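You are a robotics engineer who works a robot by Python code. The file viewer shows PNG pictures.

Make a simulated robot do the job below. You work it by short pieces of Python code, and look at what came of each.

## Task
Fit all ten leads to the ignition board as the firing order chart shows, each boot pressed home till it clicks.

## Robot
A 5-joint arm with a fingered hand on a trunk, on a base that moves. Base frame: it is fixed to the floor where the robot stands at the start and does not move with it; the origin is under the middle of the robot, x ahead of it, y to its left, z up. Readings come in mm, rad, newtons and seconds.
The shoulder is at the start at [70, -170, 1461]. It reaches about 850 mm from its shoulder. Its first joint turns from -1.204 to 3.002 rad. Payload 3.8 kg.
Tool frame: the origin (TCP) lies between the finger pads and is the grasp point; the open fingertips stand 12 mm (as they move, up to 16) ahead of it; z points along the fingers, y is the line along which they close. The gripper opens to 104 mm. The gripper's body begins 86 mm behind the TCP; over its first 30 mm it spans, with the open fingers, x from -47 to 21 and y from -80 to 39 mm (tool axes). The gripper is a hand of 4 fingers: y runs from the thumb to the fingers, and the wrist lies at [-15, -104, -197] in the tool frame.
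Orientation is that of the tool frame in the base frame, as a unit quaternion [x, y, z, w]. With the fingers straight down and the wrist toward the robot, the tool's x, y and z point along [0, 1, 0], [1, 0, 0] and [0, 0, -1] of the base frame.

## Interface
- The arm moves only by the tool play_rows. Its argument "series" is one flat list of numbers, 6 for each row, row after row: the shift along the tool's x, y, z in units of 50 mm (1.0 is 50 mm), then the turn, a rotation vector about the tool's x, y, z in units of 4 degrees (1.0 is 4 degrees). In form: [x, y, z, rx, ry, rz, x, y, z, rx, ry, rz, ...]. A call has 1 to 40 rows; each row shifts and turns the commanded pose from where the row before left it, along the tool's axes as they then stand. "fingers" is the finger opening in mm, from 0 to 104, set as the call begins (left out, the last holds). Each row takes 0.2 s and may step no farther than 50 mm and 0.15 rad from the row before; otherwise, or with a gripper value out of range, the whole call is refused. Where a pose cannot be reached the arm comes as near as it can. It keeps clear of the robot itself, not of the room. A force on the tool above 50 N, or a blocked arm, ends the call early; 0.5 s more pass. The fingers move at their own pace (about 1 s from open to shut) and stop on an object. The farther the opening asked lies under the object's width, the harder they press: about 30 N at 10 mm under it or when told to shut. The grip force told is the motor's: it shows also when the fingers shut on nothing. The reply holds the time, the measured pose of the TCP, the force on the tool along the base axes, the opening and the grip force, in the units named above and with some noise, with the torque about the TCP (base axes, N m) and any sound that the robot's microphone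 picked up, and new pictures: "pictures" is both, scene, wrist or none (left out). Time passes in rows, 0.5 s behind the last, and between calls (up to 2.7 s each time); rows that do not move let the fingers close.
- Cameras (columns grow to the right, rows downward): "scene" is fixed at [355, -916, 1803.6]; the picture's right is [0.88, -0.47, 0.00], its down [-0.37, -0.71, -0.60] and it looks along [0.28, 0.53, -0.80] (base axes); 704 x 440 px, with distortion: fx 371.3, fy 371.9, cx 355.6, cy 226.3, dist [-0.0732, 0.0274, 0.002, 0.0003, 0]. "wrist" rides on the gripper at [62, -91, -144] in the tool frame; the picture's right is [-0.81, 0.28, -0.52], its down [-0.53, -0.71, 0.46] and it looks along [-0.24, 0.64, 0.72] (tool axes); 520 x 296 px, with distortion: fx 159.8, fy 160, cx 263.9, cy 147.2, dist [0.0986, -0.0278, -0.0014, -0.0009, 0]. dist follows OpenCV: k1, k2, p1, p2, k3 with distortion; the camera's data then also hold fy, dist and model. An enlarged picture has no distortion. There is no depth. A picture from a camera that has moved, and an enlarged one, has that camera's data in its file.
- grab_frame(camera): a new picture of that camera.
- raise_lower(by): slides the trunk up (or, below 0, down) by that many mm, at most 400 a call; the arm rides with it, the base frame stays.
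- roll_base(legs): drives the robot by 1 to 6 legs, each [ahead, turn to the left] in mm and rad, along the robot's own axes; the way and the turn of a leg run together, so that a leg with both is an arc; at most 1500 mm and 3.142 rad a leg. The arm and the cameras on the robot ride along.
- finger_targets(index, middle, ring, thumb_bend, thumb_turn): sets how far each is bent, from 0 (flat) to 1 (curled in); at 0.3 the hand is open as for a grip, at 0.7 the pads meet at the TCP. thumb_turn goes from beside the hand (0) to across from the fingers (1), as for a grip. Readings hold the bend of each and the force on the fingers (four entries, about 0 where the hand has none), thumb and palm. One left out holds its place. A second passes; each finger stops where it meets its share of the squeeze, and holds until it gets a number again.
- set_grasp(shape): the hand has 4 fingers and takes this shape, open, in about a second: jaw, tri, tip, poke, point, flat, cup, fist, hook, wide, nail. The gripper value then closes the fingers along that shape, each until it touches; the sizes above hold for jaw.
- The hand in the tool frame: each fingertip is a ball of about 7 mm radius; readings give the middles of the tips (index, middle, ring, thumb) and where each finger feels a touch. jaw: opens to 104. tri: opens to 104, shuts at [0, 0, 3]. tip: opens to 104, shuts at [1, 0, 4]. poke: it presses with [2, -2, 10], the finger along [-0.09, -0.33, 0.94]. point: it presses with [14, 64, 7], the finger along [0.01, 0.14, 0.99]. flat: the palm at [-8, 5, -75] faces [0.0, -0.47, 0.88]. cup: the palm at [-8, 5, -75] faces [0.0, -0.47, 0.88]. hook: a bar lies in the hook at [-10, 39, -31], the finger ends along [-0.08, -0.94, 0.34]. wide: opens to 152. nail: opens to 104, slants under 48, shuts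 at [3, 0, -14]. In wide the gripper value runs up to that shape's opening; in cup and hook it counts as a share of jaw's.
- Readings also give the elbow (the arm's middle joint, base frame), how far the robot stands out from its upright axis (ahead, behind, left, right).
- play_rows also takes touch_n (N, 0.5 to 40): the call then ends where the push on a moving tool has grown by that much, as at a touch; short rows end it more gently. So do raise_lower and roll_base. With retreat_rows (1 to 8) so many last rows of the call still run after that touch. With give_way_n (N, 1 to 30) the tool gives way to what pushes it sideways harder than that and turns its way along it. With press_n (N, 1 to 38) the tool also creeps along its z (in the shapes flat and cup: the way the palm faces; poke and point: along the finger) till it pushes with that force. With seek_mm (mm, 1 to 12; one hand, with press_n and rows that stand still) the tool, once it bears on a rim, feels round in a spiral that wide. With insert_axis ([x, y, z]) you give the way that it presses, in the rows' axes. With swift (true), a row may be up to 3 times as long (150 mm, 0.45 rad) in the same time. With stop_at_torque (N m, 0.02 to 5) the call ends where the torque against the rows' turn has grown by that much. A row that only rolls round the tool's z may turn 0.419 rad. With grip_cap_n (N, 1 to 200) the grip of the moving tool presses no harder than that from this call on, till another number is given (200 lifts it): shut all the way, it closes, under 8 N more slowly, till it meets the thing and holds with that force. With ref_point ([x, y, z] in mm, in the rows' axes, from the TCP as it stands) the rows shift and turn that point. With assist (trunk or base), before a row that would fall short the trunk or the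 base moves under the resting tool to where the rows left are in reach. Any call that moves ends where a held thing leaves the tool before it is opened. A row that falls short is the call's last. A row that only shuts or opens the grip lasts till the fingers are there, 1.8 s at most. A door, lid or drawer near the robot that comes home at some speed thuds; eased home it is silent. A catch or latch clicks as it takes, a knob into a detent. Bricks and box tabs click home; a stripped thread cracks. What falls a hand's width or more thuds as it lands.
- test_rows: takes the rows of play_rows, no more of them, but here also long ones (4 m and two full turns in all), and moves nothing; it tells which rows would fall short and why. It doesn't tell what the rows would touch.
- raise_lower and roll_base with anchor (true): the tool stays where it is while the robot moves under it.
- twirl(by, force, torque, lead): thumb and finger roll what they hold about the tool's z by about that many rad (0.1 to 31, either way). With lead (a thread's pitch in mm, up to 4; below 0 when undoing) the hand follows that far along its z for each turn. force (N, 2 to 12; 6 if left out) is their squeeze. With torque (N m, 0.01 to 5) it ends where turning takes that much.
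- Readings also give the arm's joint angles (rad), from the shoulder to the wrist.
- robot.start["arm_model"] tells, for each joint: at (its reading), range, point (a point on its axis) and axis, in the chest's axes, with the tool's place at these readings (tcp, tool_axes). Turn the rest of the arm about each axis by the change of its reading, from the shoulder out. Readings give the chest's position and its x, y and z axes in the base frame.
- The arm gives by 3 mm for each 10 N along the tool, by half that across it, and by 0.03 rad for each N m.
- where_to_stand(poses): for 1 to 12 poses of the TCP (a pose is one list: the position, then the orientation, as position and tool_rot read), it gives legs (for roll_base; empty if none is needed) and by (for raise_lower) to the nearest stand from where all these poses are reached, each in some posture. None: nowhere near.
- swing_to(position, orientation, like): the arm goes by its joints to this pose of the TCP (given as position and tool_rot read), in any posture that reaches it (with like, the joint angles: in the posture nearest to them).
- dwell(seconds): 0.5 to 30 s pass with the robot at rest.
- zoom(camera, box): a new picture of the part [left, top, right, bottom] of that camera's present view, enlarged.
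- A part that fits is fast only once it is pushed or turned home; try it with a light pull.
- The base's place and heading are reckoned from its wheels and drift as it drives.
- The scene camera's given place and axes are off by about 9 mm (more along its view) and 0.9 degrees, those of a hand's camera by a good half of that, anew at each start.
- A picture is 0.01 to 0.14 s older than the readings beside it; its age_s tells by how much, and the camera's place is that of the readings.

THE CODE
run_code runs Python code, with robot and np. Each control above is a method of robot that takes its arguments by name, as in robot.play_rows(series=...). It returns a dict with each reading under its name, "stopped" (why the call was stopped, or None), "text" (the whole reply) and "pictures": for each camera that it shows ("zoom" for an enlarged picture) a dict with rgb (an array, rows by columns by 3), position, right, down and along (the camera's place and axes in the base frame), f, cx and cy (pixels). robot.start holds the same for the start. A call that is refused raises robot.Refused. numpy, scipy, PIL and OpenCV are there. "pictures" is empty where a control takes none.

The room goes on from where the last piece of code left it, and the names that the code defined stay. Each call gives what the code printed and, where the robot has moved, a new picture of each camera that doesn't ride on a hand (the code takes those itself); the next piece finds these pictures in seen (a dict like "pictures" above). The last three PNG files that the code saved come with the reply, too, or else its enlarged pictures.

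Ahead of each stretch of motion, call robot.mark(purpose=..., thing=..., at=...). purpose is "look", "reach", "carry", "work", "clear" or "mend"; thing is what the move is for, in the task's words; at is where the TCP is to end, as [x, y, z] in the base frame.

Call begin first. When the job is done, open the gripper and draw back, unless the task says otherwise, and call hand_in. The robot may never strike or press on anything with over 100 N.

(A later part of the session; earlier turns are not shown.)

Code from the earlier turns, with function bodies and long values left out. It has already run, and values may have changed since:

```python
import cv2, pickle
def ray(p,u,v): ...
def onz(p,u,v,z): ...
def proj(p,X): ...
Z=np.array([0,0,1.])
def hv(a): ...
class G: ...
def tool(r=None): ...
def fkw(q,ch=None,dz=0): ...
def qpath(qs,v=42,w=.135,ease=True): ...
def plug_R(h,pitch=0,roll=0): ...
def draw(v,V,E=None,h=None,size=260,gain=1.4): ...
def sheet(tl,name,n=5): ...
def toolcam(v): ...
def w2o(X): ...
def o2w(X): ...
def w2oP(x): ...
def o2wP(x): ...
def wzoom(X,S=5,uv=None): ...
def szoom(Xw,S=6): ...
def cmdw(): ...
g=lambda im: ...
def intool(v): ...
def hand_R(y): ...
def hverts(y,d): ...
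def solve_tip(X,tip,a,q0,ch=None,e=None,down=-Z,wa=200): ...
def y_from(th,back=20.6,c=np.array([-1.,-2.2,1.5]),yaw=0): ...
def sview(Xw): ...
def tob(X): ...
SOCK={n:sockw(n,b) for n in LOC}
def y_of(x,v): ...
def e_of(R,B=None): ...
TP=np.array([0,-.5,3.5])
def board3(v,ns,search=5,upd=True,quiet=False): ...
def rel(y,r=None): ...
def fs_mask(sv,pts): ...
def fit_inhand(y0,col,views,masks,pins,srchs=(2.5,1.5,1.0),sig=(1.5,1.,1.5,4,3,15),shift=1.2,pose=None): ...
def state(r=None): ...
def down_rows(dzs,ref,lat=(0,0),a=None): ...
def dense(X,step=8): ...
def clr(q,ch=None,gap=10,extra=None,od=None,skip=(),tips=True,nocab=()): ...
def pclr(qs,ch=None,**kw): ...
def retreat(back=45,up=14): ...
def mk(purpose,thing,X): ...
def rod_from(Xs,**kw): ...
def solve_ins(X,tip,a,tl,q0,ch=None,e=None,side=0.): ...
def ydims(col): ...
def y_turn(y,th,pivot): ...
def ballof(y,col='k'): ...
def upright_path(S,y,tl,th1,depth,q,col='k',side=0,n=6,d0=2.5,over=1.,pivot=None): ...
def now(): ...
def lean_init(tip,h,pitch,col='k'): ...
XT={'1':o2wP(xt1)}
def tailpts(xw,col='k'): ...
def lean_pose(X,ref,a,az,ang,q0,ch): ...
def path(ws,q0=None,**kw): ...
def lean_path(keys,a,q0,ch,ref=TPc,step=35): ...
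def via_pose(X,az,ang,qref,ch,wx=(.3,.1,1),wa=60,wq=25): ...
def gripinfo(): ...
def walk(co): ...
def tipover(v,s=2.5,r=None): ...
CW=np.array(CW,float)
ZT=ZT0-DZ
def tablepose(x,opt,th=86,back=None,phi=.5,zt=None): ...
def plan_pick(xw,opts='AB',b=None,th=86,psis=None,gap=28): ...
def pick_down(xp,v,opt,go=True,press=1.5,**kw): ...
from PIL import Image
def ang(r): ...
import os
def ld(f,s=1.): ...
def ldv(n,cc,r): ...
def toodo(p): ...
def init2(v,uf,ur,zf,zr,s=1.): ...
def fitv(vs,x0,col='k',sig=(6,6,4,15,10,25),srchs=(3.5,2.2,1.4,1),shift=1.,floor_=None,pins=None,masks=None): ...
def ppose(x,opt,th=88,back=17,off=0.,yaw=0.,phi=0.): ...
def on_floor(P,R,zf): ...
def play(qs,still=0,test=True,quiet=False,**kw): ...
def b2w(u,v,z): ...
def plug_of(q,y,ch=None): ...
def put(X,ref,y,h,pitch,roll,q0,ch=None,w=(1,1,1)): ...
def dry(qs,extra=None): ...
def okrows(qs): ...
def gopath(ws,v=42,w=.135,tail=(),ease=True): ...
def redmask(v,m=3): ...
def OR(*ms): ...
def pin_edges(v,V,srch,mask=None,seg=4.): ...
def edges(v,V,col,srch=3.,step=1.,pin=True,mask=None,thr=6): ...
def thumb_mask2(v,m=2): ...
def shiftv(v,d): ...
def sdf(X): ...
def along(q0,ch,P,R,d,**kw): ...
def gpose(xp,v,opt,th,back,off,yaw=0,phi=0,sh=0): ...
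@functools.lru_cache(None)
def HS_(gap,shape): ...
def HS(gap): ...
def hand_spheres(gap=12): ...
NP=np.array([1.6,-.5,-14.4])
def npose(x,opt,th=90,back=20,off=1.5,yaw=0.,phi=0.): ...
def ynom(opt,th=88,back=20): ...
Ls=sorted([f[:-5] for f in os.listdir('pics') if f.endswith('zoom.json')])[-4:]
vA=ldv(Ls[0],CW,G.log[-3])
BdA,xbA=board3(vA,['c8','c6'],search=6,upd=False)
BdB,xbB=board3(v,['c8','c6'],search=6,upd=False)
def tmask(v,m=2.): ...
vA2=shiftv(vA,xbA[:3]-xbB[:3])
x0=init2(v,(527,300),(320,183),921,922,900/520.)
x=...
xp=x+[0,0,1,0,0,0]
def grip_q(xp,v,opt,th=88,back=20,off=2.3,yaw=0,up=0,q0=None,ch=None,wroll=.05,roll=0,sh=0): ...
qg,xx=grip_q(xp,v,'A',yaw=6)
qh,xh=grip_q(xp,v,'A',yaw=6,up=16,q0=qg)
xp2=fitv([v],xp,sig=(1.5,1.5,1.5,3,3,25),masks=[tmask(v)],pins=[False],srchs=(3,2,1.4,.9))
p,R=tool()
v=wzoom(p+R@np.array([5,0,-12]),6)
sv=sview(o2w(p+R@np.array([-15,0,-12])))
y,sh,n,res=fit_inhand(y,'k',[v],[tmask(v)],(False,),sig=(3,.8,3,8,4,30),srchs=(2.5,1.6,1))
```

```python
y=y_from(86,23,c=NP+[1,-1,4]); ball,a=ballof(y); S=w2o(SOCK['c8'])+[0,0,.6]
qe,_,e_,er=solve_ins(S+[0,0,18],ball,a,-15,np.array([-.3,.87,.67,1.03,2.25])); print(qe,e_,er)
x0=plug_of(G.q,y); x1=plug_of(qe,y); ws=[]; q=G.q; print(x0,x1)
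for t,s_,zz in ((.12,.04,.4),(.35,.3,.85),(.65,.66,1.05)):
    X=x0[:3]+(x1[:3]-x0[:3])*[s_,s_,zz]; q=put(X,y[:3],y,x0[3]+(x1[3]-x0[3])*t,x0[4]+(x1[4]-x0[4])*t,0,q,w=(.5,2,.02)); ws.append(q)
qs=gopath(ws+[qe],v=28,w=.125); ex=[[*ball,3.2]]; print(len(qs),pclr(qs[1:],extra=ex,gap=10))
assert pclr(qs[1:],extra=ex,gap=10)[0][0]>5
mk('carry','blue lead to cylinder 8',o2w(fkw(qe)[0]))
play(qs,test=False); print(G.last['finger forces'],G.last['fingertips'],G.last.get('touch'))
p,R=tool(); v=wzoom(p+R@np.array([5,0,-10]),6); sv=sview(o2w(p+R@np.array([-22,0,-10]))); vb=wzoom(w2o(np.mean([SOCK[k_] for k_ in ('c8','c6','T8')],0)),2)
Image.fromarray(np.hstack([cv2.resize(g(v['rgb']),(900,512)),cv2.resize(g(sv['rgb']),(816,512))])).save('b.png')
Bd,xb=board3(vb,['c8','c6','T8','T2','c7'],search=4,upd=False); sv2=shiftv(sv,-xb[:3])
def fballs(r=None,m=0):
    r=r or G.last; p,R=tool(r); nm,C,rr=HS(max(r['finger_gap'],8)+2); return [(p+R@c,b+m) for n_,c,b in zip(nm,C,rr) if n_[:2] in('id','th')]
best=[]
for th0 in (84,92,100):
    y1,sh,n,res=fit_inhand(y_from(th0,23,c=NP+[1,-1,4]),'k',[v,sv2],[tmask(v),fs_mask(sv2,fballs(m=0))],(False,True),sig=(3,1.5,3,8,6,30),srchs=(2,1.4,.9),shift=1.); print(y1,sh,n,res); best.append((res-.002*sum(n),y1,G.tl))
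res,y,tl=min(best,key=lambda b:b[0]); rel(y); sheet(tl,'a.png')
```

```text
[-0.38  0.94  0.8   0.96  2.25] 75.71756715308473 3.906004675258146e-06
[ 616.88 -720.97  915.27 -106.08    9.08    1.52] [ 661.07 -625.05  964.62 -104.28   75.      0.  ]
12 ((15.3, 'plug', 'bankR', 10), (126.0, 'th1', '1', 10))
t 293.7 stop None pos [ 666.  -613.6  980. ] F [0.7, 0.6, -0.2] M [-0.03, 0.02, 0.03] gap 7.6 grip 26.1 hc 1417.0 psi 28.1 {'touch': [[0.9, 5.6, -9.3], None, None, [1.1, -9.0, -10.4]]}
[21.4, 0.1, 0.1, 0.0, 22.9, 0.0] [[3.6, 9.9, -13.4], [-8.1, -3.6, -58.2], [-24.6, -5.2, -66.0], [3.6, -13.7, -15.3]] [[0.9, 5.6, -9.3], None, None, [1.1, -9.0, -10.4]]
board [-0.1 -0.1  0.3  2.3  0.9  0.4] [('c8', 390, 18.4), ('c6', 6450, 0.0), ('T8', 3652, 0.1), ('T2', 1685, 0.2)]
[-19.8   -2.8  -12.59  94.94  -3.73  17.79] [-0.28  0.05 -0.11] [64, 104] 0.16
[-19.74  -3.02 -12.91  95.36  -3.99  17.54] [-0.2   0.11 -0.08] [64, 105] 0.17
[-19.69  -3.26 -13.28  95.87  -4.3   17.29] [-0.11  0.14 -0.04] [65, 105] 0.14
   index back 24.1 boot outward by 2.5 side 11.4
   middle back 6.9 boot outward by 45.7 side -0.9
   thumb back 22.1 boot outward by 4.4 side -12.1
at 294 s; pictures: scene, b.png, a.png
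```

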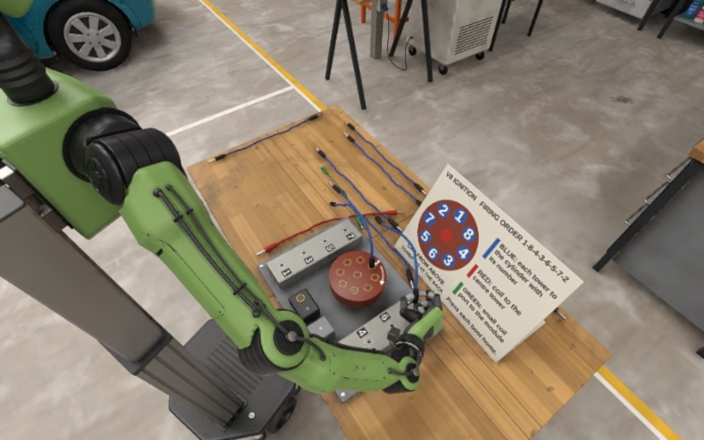

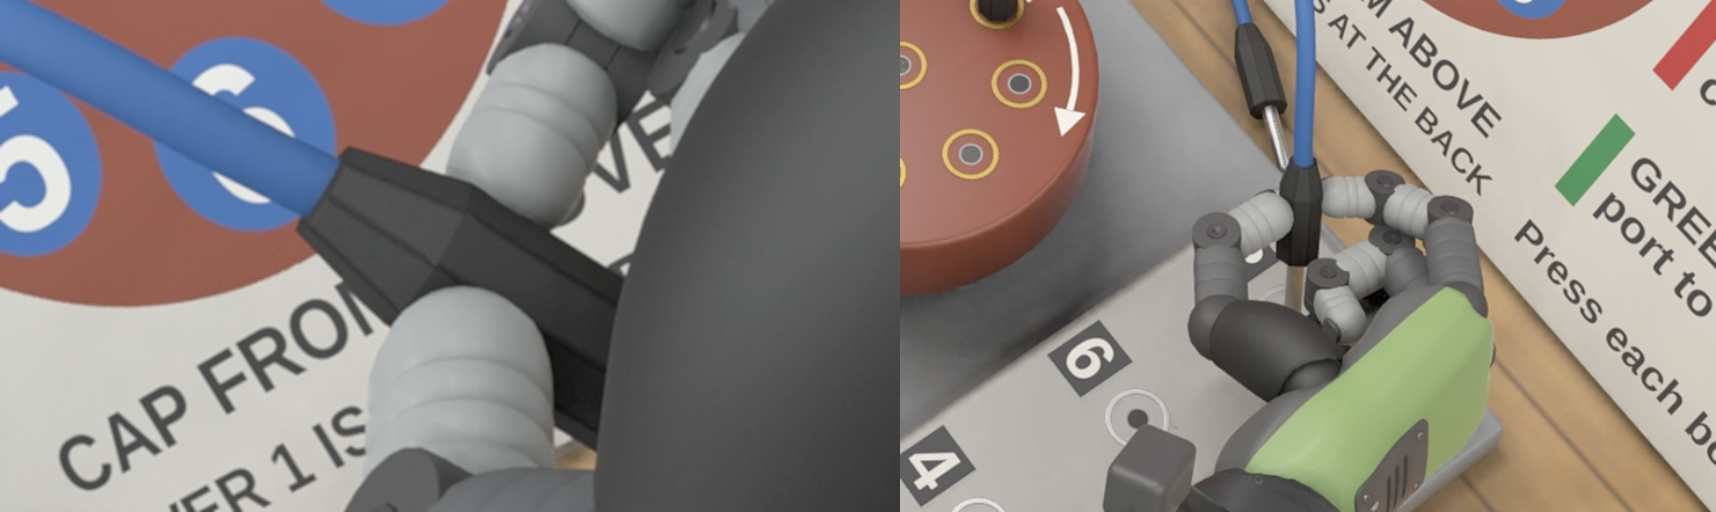

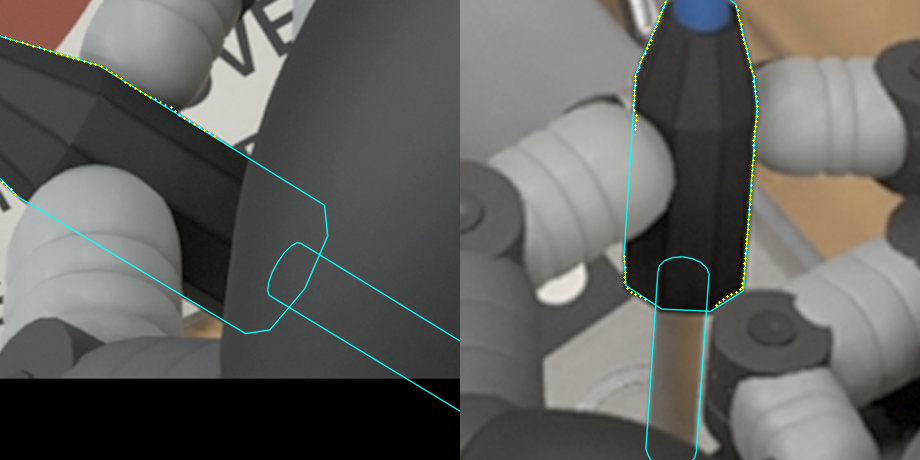

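```python
def sockm(n,Bd,vb):
    pc,Rc=toolcam(vb); pm,Rm=cmdw(); return pm+Rm@(Rc.T@(Bd[n]-pc))
ball,a=ballof(y); S=sockm('c8',Bd,vb); TL=-20
q1,_,e1,er=solve_ins(S+[0,0,12],ball,a,TL,G.q); q2,_,e2,er2=solve_ins(S+[0,0,6],ball,a,TL,q1); print(q2,e2,er2,clr(q2))
qs=qpath([q1,q2],v=14,w=.06,ease=False)
play(qs); print(G.last['finger forces'],G.last['fingertips'],G.last.get('touch'))
p,R=tool(); vb=wzoom(w2o(np.mean([SOCK[k_] for k_ in ('c8','c6','T8')],0)),2); v=wzoom(p+R@np.array([8,0,-10]),6); sv=sview(o2w(p+R@np.array([-22,0,-10])))
Bd,xb=board3(vb,['c6','T8','T2'],search=3,upd=False); sv2=shiftv(sv,-xb[:3])
y,sh,n,res=fit_inhand(y,'k',[v,sv2],[tmask(v),fs_mask(sv2,fballs(m=0))],(False,True),sig=(2,1.5,2,5,4,20),srchs=(2,1.4,.9),shift=1.); print(y,sh,n,res); rel(y)
S=sockm('c8',Bd,vb); pm,Rm=cmdw(); ball,a=ballof(y); print('ball-S',pm+Rm@ball-S,Rm@a); pc,Rc=toolcam(v)
sheet(G.tl+[draw(sv2,hverts(y,ydims('k'))@Rc.T+pc+sh,size=460,h=130)],'a.png')
```

```text
[-0.22  0.83  0.59  1.11  2.15] 75.84683184846615 3.0344665225001677e-06 ((22.0, 'ring3', 'bankR'), (123.5, 'th1', '1'))
t 294.9 stop None pos [ 669.3 -609.1  966.9] F [0.6, -0.3, -0.3] M [-0.01, -0.01, -0.01] gap 7.5 grip 25.9 hc 1417.0 psi 28.1 {'touch': [[1.7, 5.5, -8.4], None, None, [1.4, -9.1, -10.3]]}
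[21.4, 0.1, 0.0, 0.0, 23.1, 0.0] [[2.6, 10.8, -13.4], [-8.1, -3.6, -58.2], [-24.6, -5.2, -66.0], [3.6, -13.7, -15.3]] [[1.7, 5.5, -8.4], None, None, [1.4, -9.1, -10.3]]
board [-0.7 -0.4  0.1 -0.6 -0.3  2.4] [('c6', 8064, 0.0), ('T8', 3173, 0.1), ('T2', 1270, 0.2)]
[-19.66  -3.46 -13.94  96.71  -4.38  16.51] [ 0.09 -0.11 -0.01] [64, 113] 0.1
   index back 23.2 boot outward by 2.1 side 12.5
   middle back 6.3 boot outward by 45.2 side -0.6
   thumb back 22.1 boot outward by 4.1 side -11.9
ball-S [-0.91 -0.88  6.21] [-0.09 -0.35 -0.93]
at 295 s; pictures: scene, a.png
```

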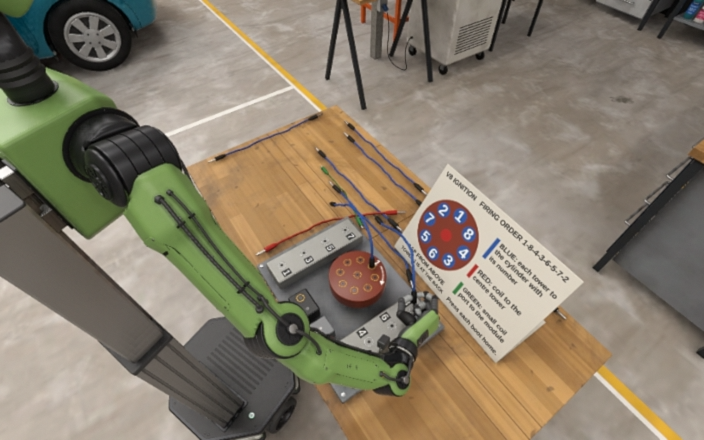

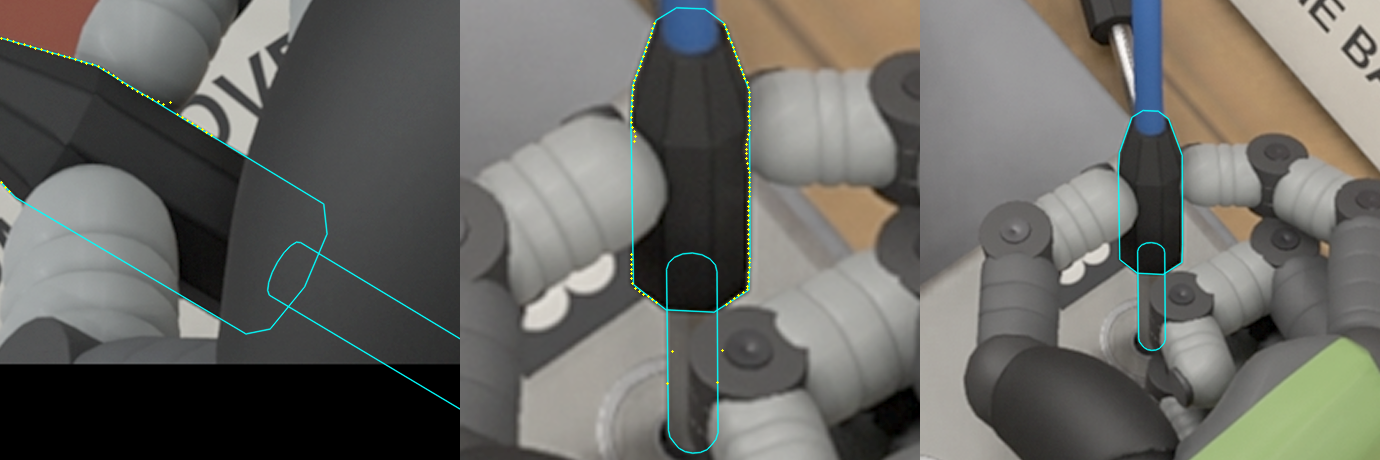

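```python
mk('work','blue lead into cylinder 8',o2w(S+[0,0,25]))
TL=-21; qs=[]; q=G.q
for h in (4.2,2,0,-1.5,-2.8):
    q,_,e,er=solve_ins(S+[0,0,h],ball,a,TL,q); qs.append(q)
r=play(qs,touch_n=4,test=False); state()
if r['stopped'] is None and r['wrist_force'][2]<3:
    qs,y2=upright_path(S,y,TL,76,10,G.q,pivot=22.5,d0=2.8); print(pclr(qs))
    r=play(qs,touch_n=14,test=False); print(r['finger forces'],r.get('touch'))
p,R=tool(); v=wzoom(p+R@np.array([8,0,-10]),6); sv=sview(o2w(p+R@np.array([-15,0,-10])))
Image.fromarray(np.hstack([cv2.resize(g(v['rgb']),(900,512)),cv2.resize(g(sv['rgb']),(816,512))])).save('b.png')
```

```text
t 296.2 stop None pos [ 670.7 -607.4  959.8] F [0.2, 0.2, 0.0] M [-0.02, 0.03, -0.01] gap 7.5 grip 25.6 hc 1417.1 psi 28.1 {'touch': [[1.0, 5.7, -8.4], None, None, [1.1, -9.8, -10.5]]}
   ball-S [ 0.   0.7 -1.3] axis [-0.1  -0.35 -0.93] tips [[2.6, 10.8, -13.4], [-8.1, -3.6, -58.2], [-24.6, -5.2, -66.0], [3.6, -13.7, -15.3]] [21.3, 0.1, 0.0, 0.1, 23.1, 0.0]
((9.7, 'ring2', 'bankR', 5), (125.9, 'th1', '1', 0))
t 297.8 stop None pos [ 666.7 -623.7  954.6] F [2.0, 3.5, 4.1] M [0.1, -0.07, -0.02] gap 7.0 grip 25.7 hc 1417.1 psi 28.1 {'touch': [[2.4, 5.5, -10.7], None, None, [3.1, -8.9, -10.4]]}
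[24.3, 0.0, 0.0, 0.1, 28.2, 0.1] [[2.4, 5.5, -10.7], None, None, [3.1, -8.9, -10.4]]
at 298 s; pictures: scene, b.png
```

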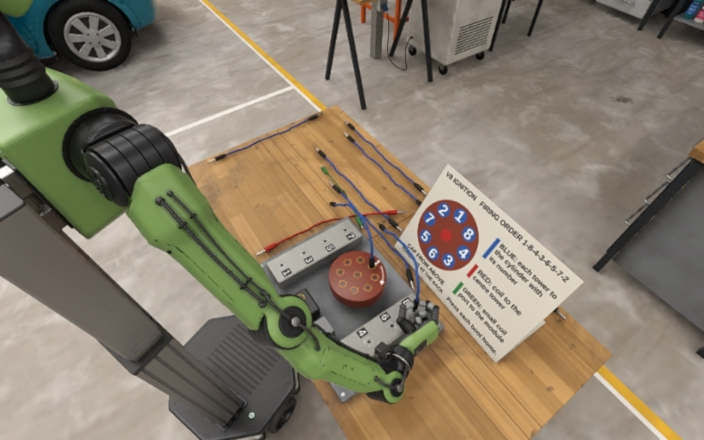

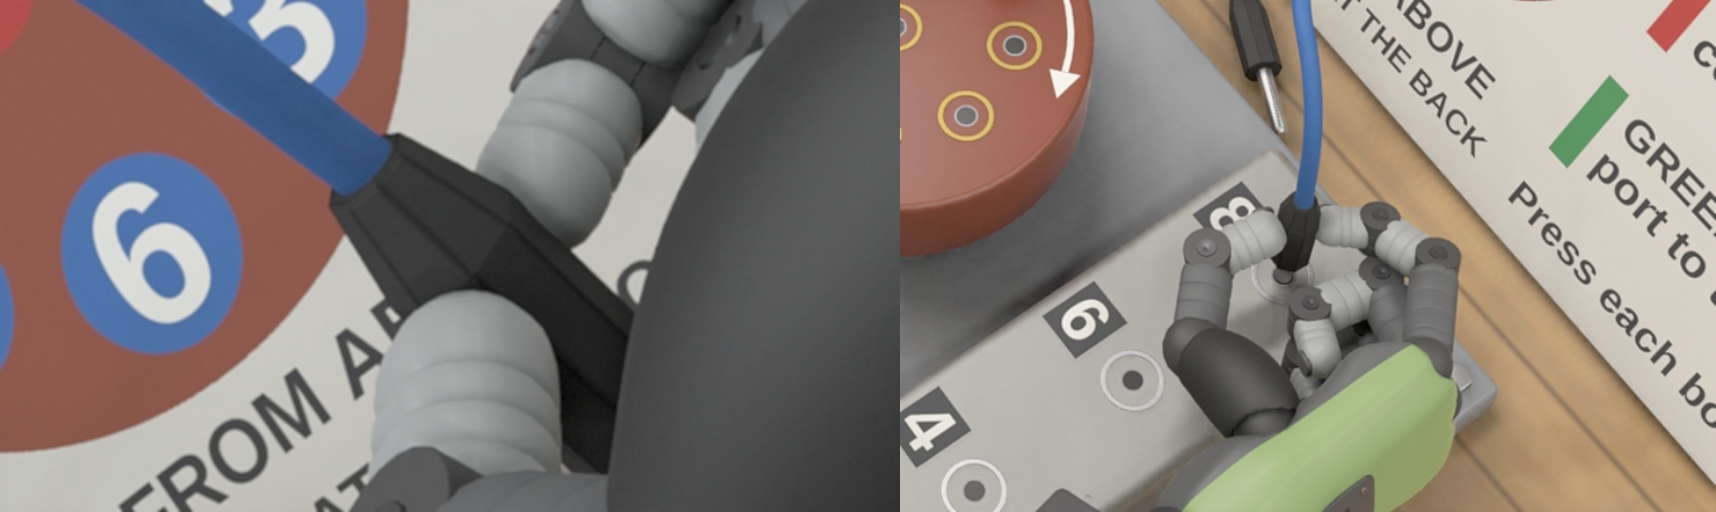

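```python
sv2=shiftv(sv,-xb[:3]); y,sh,n,res=fit_inhand(y2,'k',[v,sv2],[tmask(v),fs_mask(sv2,fballs(m=0))],(False,False),sig=(2,1.5,2,6,4,20),srchs=(2.5,1.6,.9),shift=1.); print(y,sh,n,res); rel(y)
pm,Rm=cmdw(); fr=pm+Rm@y[:3]-S; print('front-S',fr,Rm@hand_R(y)[:,0])
ref=y[:3]-22.5*hand_R(y)[:,0]; lat=-(pm+Rm@ref-S)[:2]; print('lat',lat)
qs=[]; q=G.q; X0=pm+Rm@ref; av=Rm.T@(-Z); tot=fr[2]+8
for dz in np.arange(2.5,tot+1,2.5):
    q,_,e,er=solve_tip(X0+np.r_[lat*min(1,dz/10),-dz],ref,av,q); qs.append(q)
for q in qs[::3]+qs[-1:]: print(q,clr(q)[0])
```

```text
[-17.78  -3.79  -7.76  78.87  -4.95  21.29] [-0.37  0.21 -0.09] [67, 70] 0.13
   index back 22.8 boot outward by 1.6 side 12.7
   middle back 19.2 boot outward by 47.4 side -1.5
   thumb back 22.7 boot outward by 2.3 side -11.5
front-S [-0.28  1.03 18.55] [-0.01 -0.02 -1.  ]
lat [ 0.01 -1.5 ]
[-0.13  0.78  0.41  1.18  2.15] (6.5, 'ring2', 'bankR')
[-0.1   0.76  0.36  1.19  2.14] (0.1, 'ring1', 'bankR')
[-0.07  0.74  0.3   1.2   2.12] (-7.4, 'ring1', 'bankR')
[-0.03  0.72  0.23  1.21  2.1 ] (-9.7, 'ring1', 'bankR')
[-0.01  0.72  0.21  1.22  2.09] (-9.9, 'ring1', 'bankR')
at 298 s; pictures: none, as the robot has not moved
```

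```python
def press_path(S,y,pivot,th1,dzs,over=0,q0=None):
    """straight down over the socket, the hand pitching about the grip until the plug lies at th1 in it"""
    pm,Rm=cmdw(); ref=y[:3]-pivot*hand_R(y)[:,0]; X0=pm+Rm@ref; lat=-(X0-S)[:2]; q=G.q if q0 is None else q0; qs=[]
    for dz in dzs:
        y2=y_turn(y,y[3]+(th1-y[3])*min(1,dz/16),pivot); q,_,e,er=solve_tip(X0+np.r_[lat*min(1,dz/10),-dz],ref,hand_R(y2)[:,0],q); assert er<.05; qs.append(q)
    return qs,y2
for th1 in (68,64,60):
    qs,y2=press_path(S,y,22.5,th1,np.arange(2.5,26,2.5)); print(th1,qs[-1],[clr(q)[0] for q in qs[-4:]])
```

```text
68 [-0.23  0.8   0.57  0.98  2.07] [(-1.0, 'ring1', 'bankR'), (-3.2, 'ring1', 'bankR'), (-5.1, 'ring1', 'bankR'), (-5.6, 'ring1', 'bankR')]
64 [-0.29  0.83  0.67  0.89  2.05] [(1.9, 'ring1', 'bankR'), (-0.4, 'ring1', 'bankR'), (-2.4, 'ring1', 'bankR'), (-4.0, 'ring1', 'bankR')]
60 [-0.35  0.86  0.76  0.8   2.03] [(4.8, 'ring1', 'bankR'), (2.5, 'ring1', 'bankR'), (0.3, 'ring1', 'bankR'), (-1.6, 'ring1', 'bankR')]
at 298 s; pictures: none, as the robot has not moved
```

```python
qs,y2=press_path(S,y,22.5,62,np.arange(2.5,24.1,2.15))
r=play(qs,touch_n=22); print(r['finger forces'],r.get('touch'),r['fingertips'])
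p,R=tool(); v=wzoom(p+R@np.array([8,0,-10]),5); sv=sview(o2w(S+[0,0,15]))
Image.fromarray(np.hstack([cv2.resize(g(v['rgb']),(900,512)),cv2.resize(g(sv['rgb']),(816,512))])).save('b.png')
```

```text
t 300.8 stop None pos [ 664.8 -626.9  931.9] F [-0.2, 2.1, 15.5] M [0.02, 0.01, -0.01] gap 6.6 grip 26.2 hc 1416.2 psi 28.1 {'touch': [[4.2, 8.0, -11.6], None, None, [4.6, -8.7, -10.6]], 'heard': 'snap'}
[25.7, 0.1, 0.0, 0.0, 29.0, 0.1] [[4.2, 8.0, -11.6], None, None, [4.6, -8.7, -10.6]] [[3.1, 10.9, -13.5], [-8.1, -3.6, -58.2], [-24.7, -4.2, -65.6], [4.6, -13.0, -14.6]]
at 301 s; pictures: scene, b.png
```

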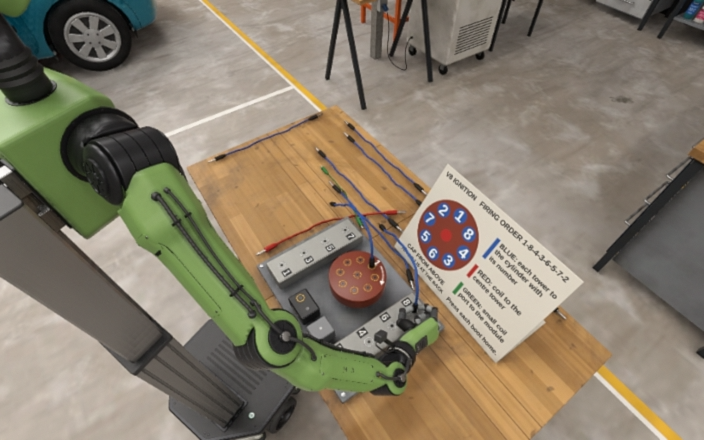

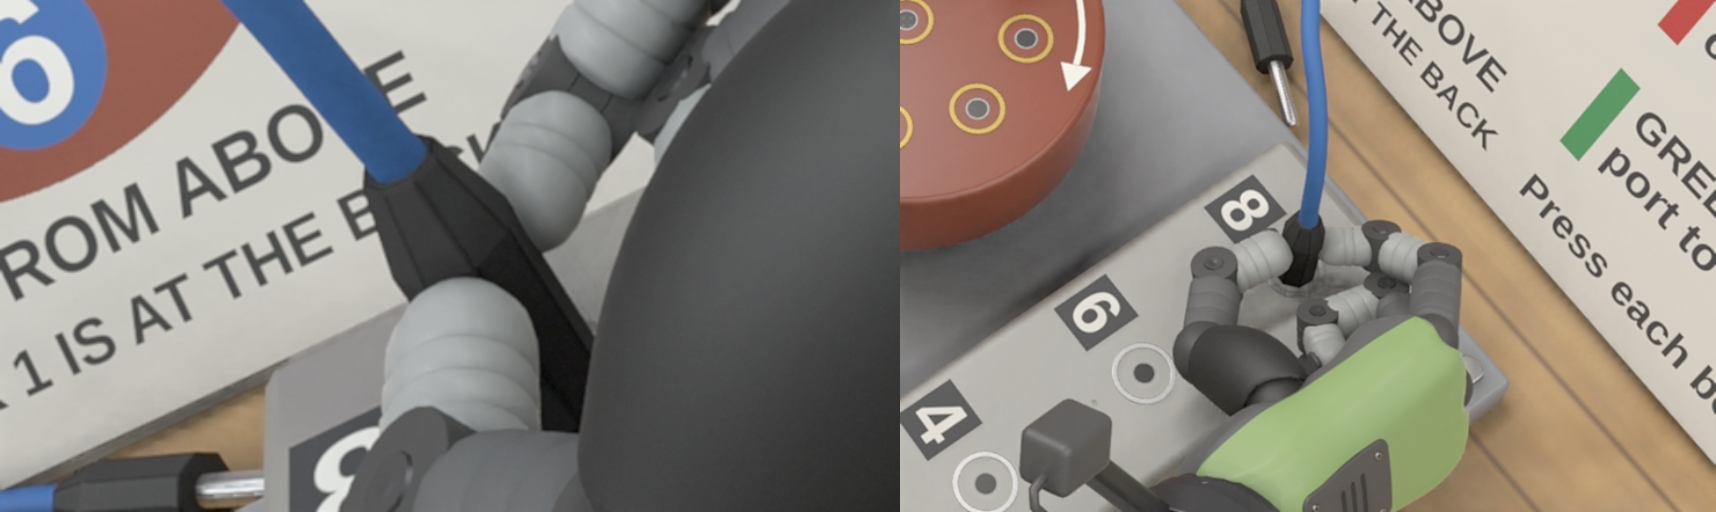

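```python
pm,Rm=cmdw(); ref=y2[:3]-22.5*hand_R(y2)[:,0]
qs=down_rows([-3,-6,-8.5],ref); r=play(qs,still=1,test=False); print(r['finger forces'],r.get('touch'))
pull=r['wrist_force'][2]
if pull<-1.5:
    G.done.append('c8')
    mk('clear','blue lead in cylinder 8',o2w(pm-hv(e_of(Rm))*45+[0,0,40]))
    play(down_rows([1.5],ref),still=1,fingers=25,test=False,quiet=True)
    ws=retreat(45,28); print(pclr(qpath(ws),gap=25,skip=('boot c8',))); play(gopath(ws,v=24),test=False)
s3=szoom(np.array([700,-450,950.]),3.2); Image.fromarray(cv2.resize(g(s3['rgb']),None,fx=2,fy=2,interpolation=cv2.INTER_CUBIC)).save('b.png')
r=robot.grab_frame(camera='wrist'); Image.fromarray(cv2.resize(g(r['pictures']['wrist']['rgb']),None,fx=2.5,fy=2.5,interpolation=cv2.INTER_CUBIC)).save('w.png')
```

```text
t 301.6 stop None pos [ 663.6 -626.2  934.1] F [-0.8, 4.9, -1.2] M [0.12, 0.04, -0.03] gap 5.2 grip 25.9 hc 1417.1 psi 28.1 {'touch': [[4.6, 6.5, -12.1], None, None, [1.2, -9.1, -10.0]]}
[22.8, 0.0, 0.0, 0.1, 27.9, 0.0] [[4.6, 6.5, -12.1], None, None, [1.2, -9.1, -10.0]]
at 302 s; pictures: scene, b.png, w.png
```

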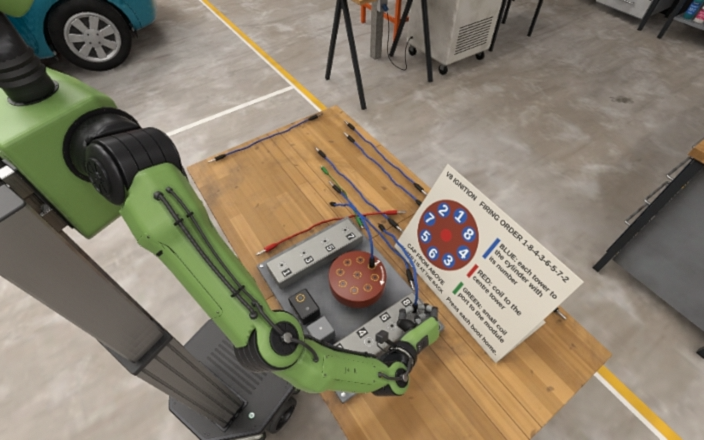

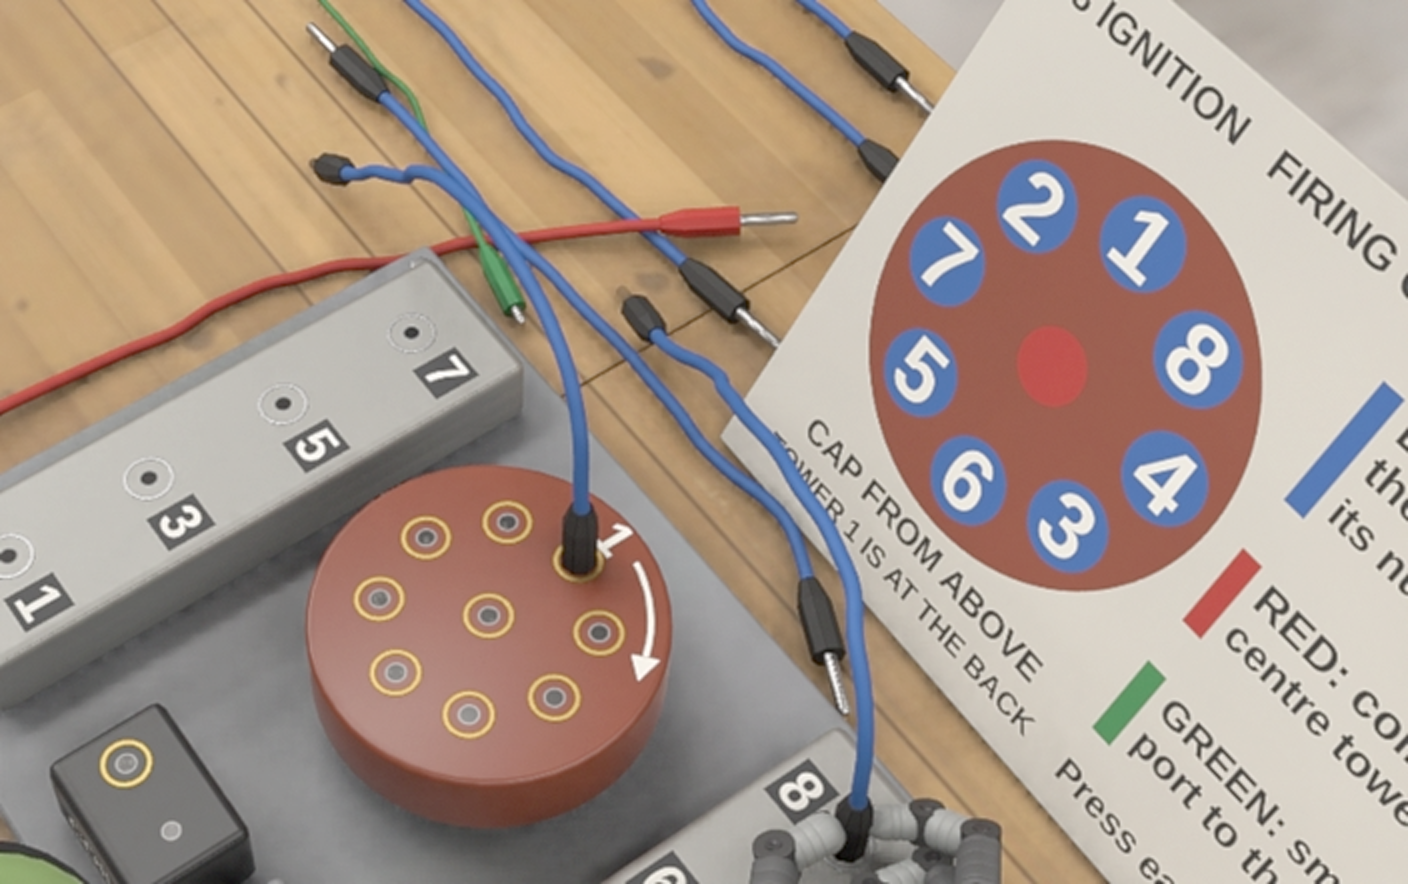

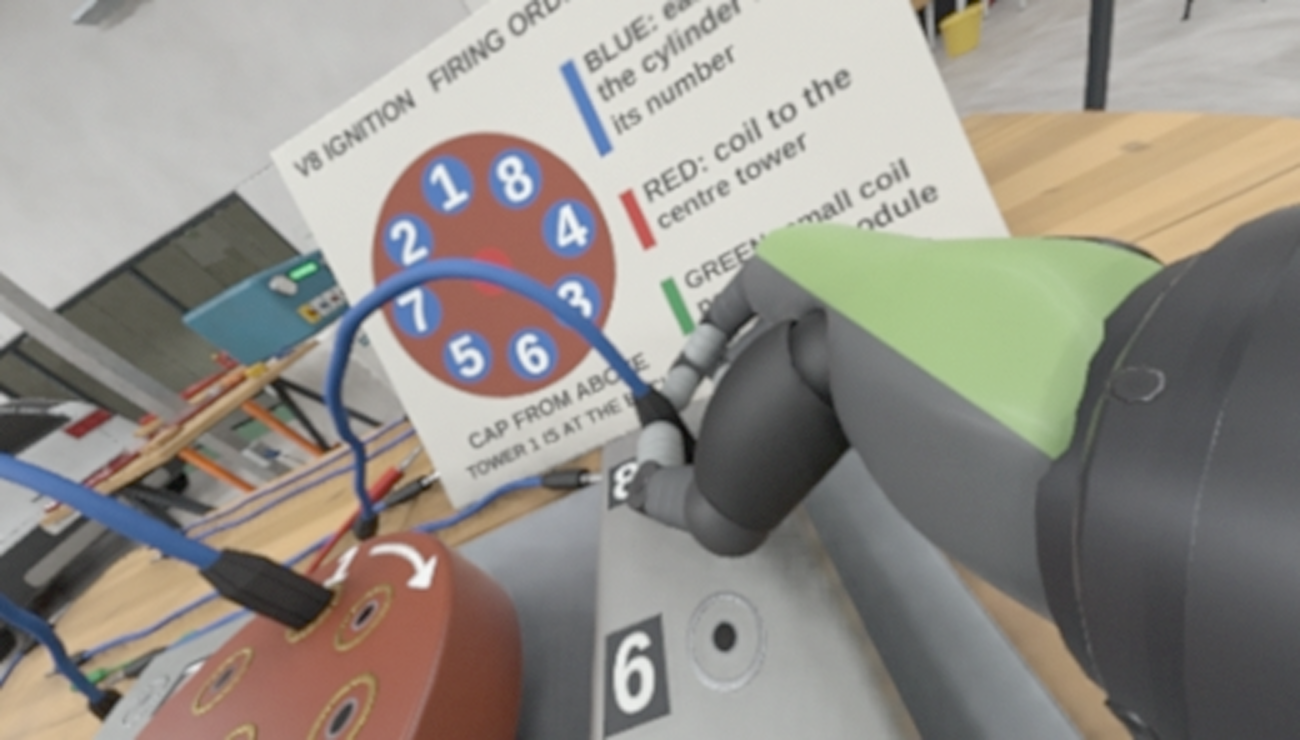

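```python
G.done.append('c8') if 'c8' not in G.done else None
tipw=onz(s3,625/2,292/2,863.3); rearw=onz(s3,657/2,335/2,912); print(tipw,rearw)
d_=tipw-rearw; x0=lean_init(tipw,np.degrees(np.arctan2(d_[1],d_[0])),48)
vb=wzoom(w2o(np.mean([SOCK[k_] for k_ in ('c6','T8')],0)),1.8); Bd,xb=board3(vb,['c6','T8','T2','T4','c7'],search=4,upd=False)
sv=sview(x0[:3]); v=wzoom(w2oP(x0)[:3]+xb[:3],6)
xt=fitv([sv,shiftv(v,xb[:3])],w2oP(x0),floor_=ZT,srchs=(5,3.5,2.2,1.4,1),shift=1.); sheet(G.tl,'a.png'); XT['8']=o2wP(xt); print(XT)
def arc(n,tail,col='k',via=None):
    """the cable from socket n to a standing tail (or a second socket), by the rod model"""
    S0=SOCK[n]+[0,0,40]; L=215 if col=='g' else 365
    if isinstance(tail,str): rear=SOCK[tail]+[0,0,40]; a_=-Z
    else: a_=plug_R(*tail[3:5])[:,0]; rear=tail[:3]-40*a_
    d=np.linalg.norm(rear-S0); h=np.sqrt(max(L*L-d*d,100))*.42; m=(S0+rear)/2+[0,0,h]
    R_=rod_from(np.array([S0,S0+[0,0,h*.5]+(m-S0)*.15,m,rear-a_*h*.5+(m-rear)*.15,rear,rear+a_*67]),L=L); X=R_.solve(S0,Z,end=(rear,a_),obst=False,it=800)
    return np.vstack([dense(X[:R_.n+1],8),[rear+a_*t for t in (10,20,30,40,55,68)]]) if not isinstance(tail,str) else dense(X[:R_.n+1],8)
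G.cab['8']=arc('c8',XT['8']); print(G.cab['8'][::5].round())
def showcab(w,s=2,name='b.png'):
    im=cv2.resize(g(w['rgb']),None,fx=s,fy=s,interpolation=cv2.INTER_CUBIC)
    for k_,C in G.cab.items():
        for u in proj(w,C)*s+(s-1)/2: cv2.circle(im,(int(u[0]),int(u[1])),2,(255,255,0),-1)
    Image.fromarray(im).save(name)
showcab(s3)
```

```text
[ 749.08 -308.16  863.3 ] [ 728.89 -368.87  912.  ]
board [0.1 0.1 1.9 1.3 0.3 1. ] [('c6', 5656, 0.0), ('T8', 3040, 0.0), ('T2', 1367, 0.4), ('T4', 4807, 0.1)]
fit [ 735.1  -337.02  882.32   67.45   43.46   13.52] sd [0.1 0.3 0.2 0.4 0.4 1.5] shift [-1.79  1.78  1.46] [58, 27] 0.2
{'1': array([ 647.71, -178.14,  881.15,   85.79,   41.7 ,  -14.03]), '8': array([ 740.51, -332.08,  882.32,   67.47,   43.46,   13.52])}
[[ 665. -627.  960.]
 [ 667. -616.  998.]
 [ 671. -589. 1025.]
 [ 678. -552. 1037.]
 [ 685. -513. 1033.]
 [ 693. -477. 1018.]
 [ 700. -446.  996.]
 [ 708. -417.  970.]
 [ 717. -390.  942.]
 [ 727. -364.  914.]
 [ 741. -332.  882.]]
at 302 s; pictures: a.png, b.png
```

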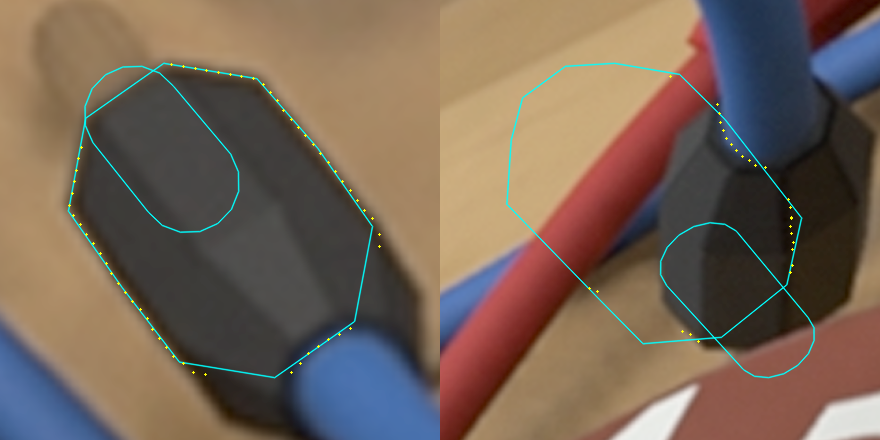

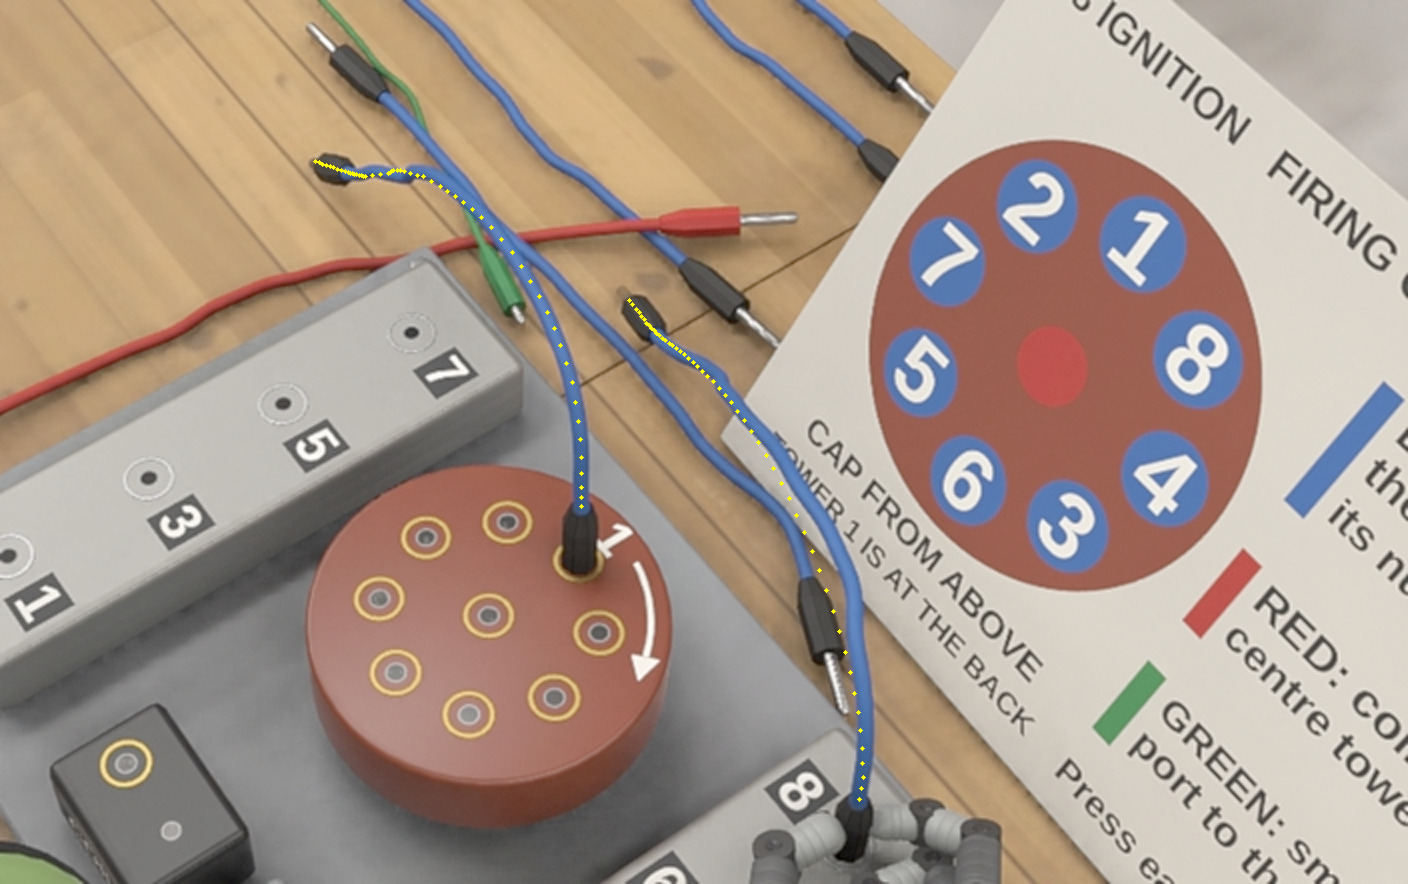

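```python
def init_tr(v,ut,ur,zf=ZT,col='k',s=1.):
    d=ydims(col); B=onz(v,ut[0]/s,ut[1]/s,zf+d[5]); o,r=ray(v,ur[0]/s,ur[1]/s); r=r/np.linalg.norm(r); L=d[4]-d[5]+d[1]+d[2]
    t0=(B-o)@r; h2=L*L-np.sum((o+r*t0-B)**2); out=[]
    for sg_ in (1,-1):
        a=(B-(o+r*(t0+sg_*np.sqrt(max(h2,0)))))/L; a/=np.linalg.norm(a); out.append(np.r_[B-a*(d[4]-d[5]),np.degrees(np.arctan2(a[1],a[0])),np.degrees(np.arcsin(-a[2])),0])
    return out[::-1]
x0=init_tr(s3,(624,294),(657,334),s=2)[0]; print(x0)
xt=fitv([sv,shiftv(v,xb[:3])],w2oP(x0),floor_=ZT,srchs=(6,4,2.5,1.4,1),shift=1.,pins=[True,False],masks=[None,redmask(v)]); sheet(G.tl,'a.png'); XT['8']=o2wP(xt); print(XT)
G.cab['8']=arc('c8',XT['8']); showcab(s3)
```

```text
[ 742.26 -330.2   878.63   74.76   34.99    0.  ]
fit [ 737.13 -333.48  877.85   75.98   32.17    7.52] sd [0.1 0.3 0.2 0.2 0.3 1.2] shift [-0.62  0.17 -0.28] [76, 46] 0.28
{'1': array([ 647.71, -178.14,  881.15,   85.79,   41.7 ,  -14.03]), '8': array([ 742.54, -328.54,  877.85,   76.  ,   32.17,    7.52])}
at 302 s; pictures: a.png, b.png
```

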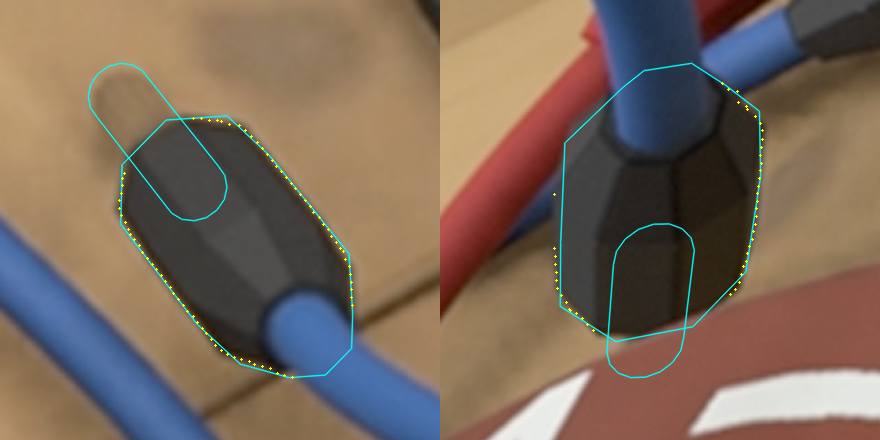

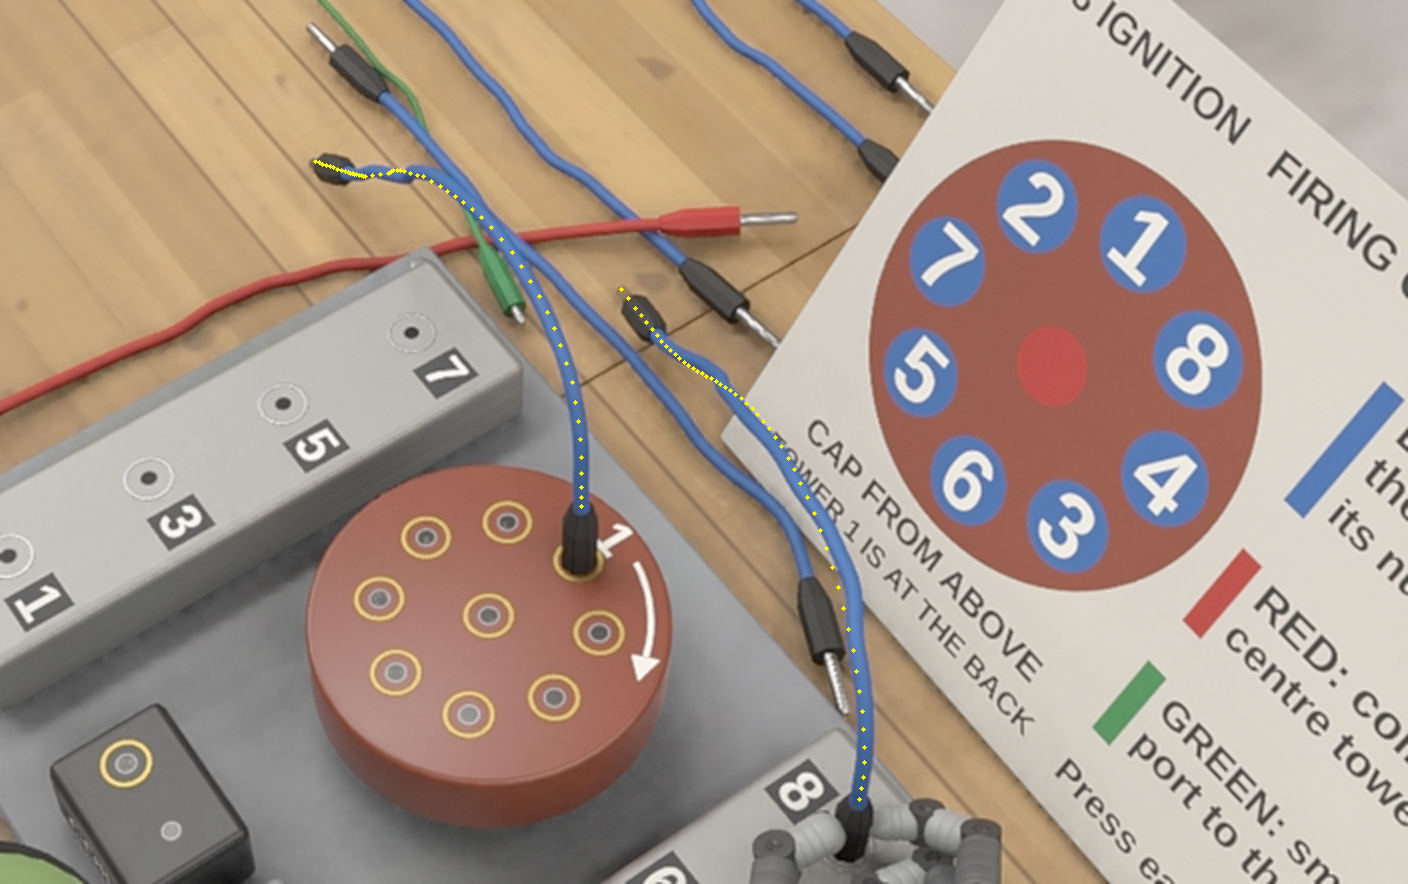

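```python
p,R=tool(); sv=sview(o2w(p+R@np.array([0,0,-35.]))); vw=wzoom(p+R@np.array([0,-5,-30.]),2.6); vt=intool(vw)
def ovl(w,sel,s,tf=False,gap=12):
    im=cv2.resize(g(w['rgb']),None,fx=s,fy=s,interpolation=cv2.INTER_CUBIC); nm,C,r=HS(gap); p,R=tool()
    for n_,c,b in zip(nm,C,r):
        if n_.startswith(sel):
            X=c if tf else p+R@c; u=proj(w,X)*s+(s-1)/2; cv2.circle(im,(int(u[0]),int(u[1])),int(b*s*w['f']/((X-w['position'])@w['along'])),(0,255,255),1,cv2.LINE_AA); cv2.circle(im,(int(u[0]),int(u[1])),2,(255,255,0),-1)
    return im
im=ovl(shiftv(sv,-xb[:3]),('id','th','mi','ri'),3.4)[350:1250,700:1800]; Image.fromarray(im).save('a.png'); Image.fromarray(ovl(vt,('id','th','mi'),2.4,True)).save('b.png'); print(G.last['fingertips'])
```

```text
[[3.5, 10.5, -13.0], [-8.1, -3.6, -58.2], [-24.7, -4.2, -65.6], [4.2, -12.8, -13.7]]
at 302 s; pictures: a.png, b.png
```

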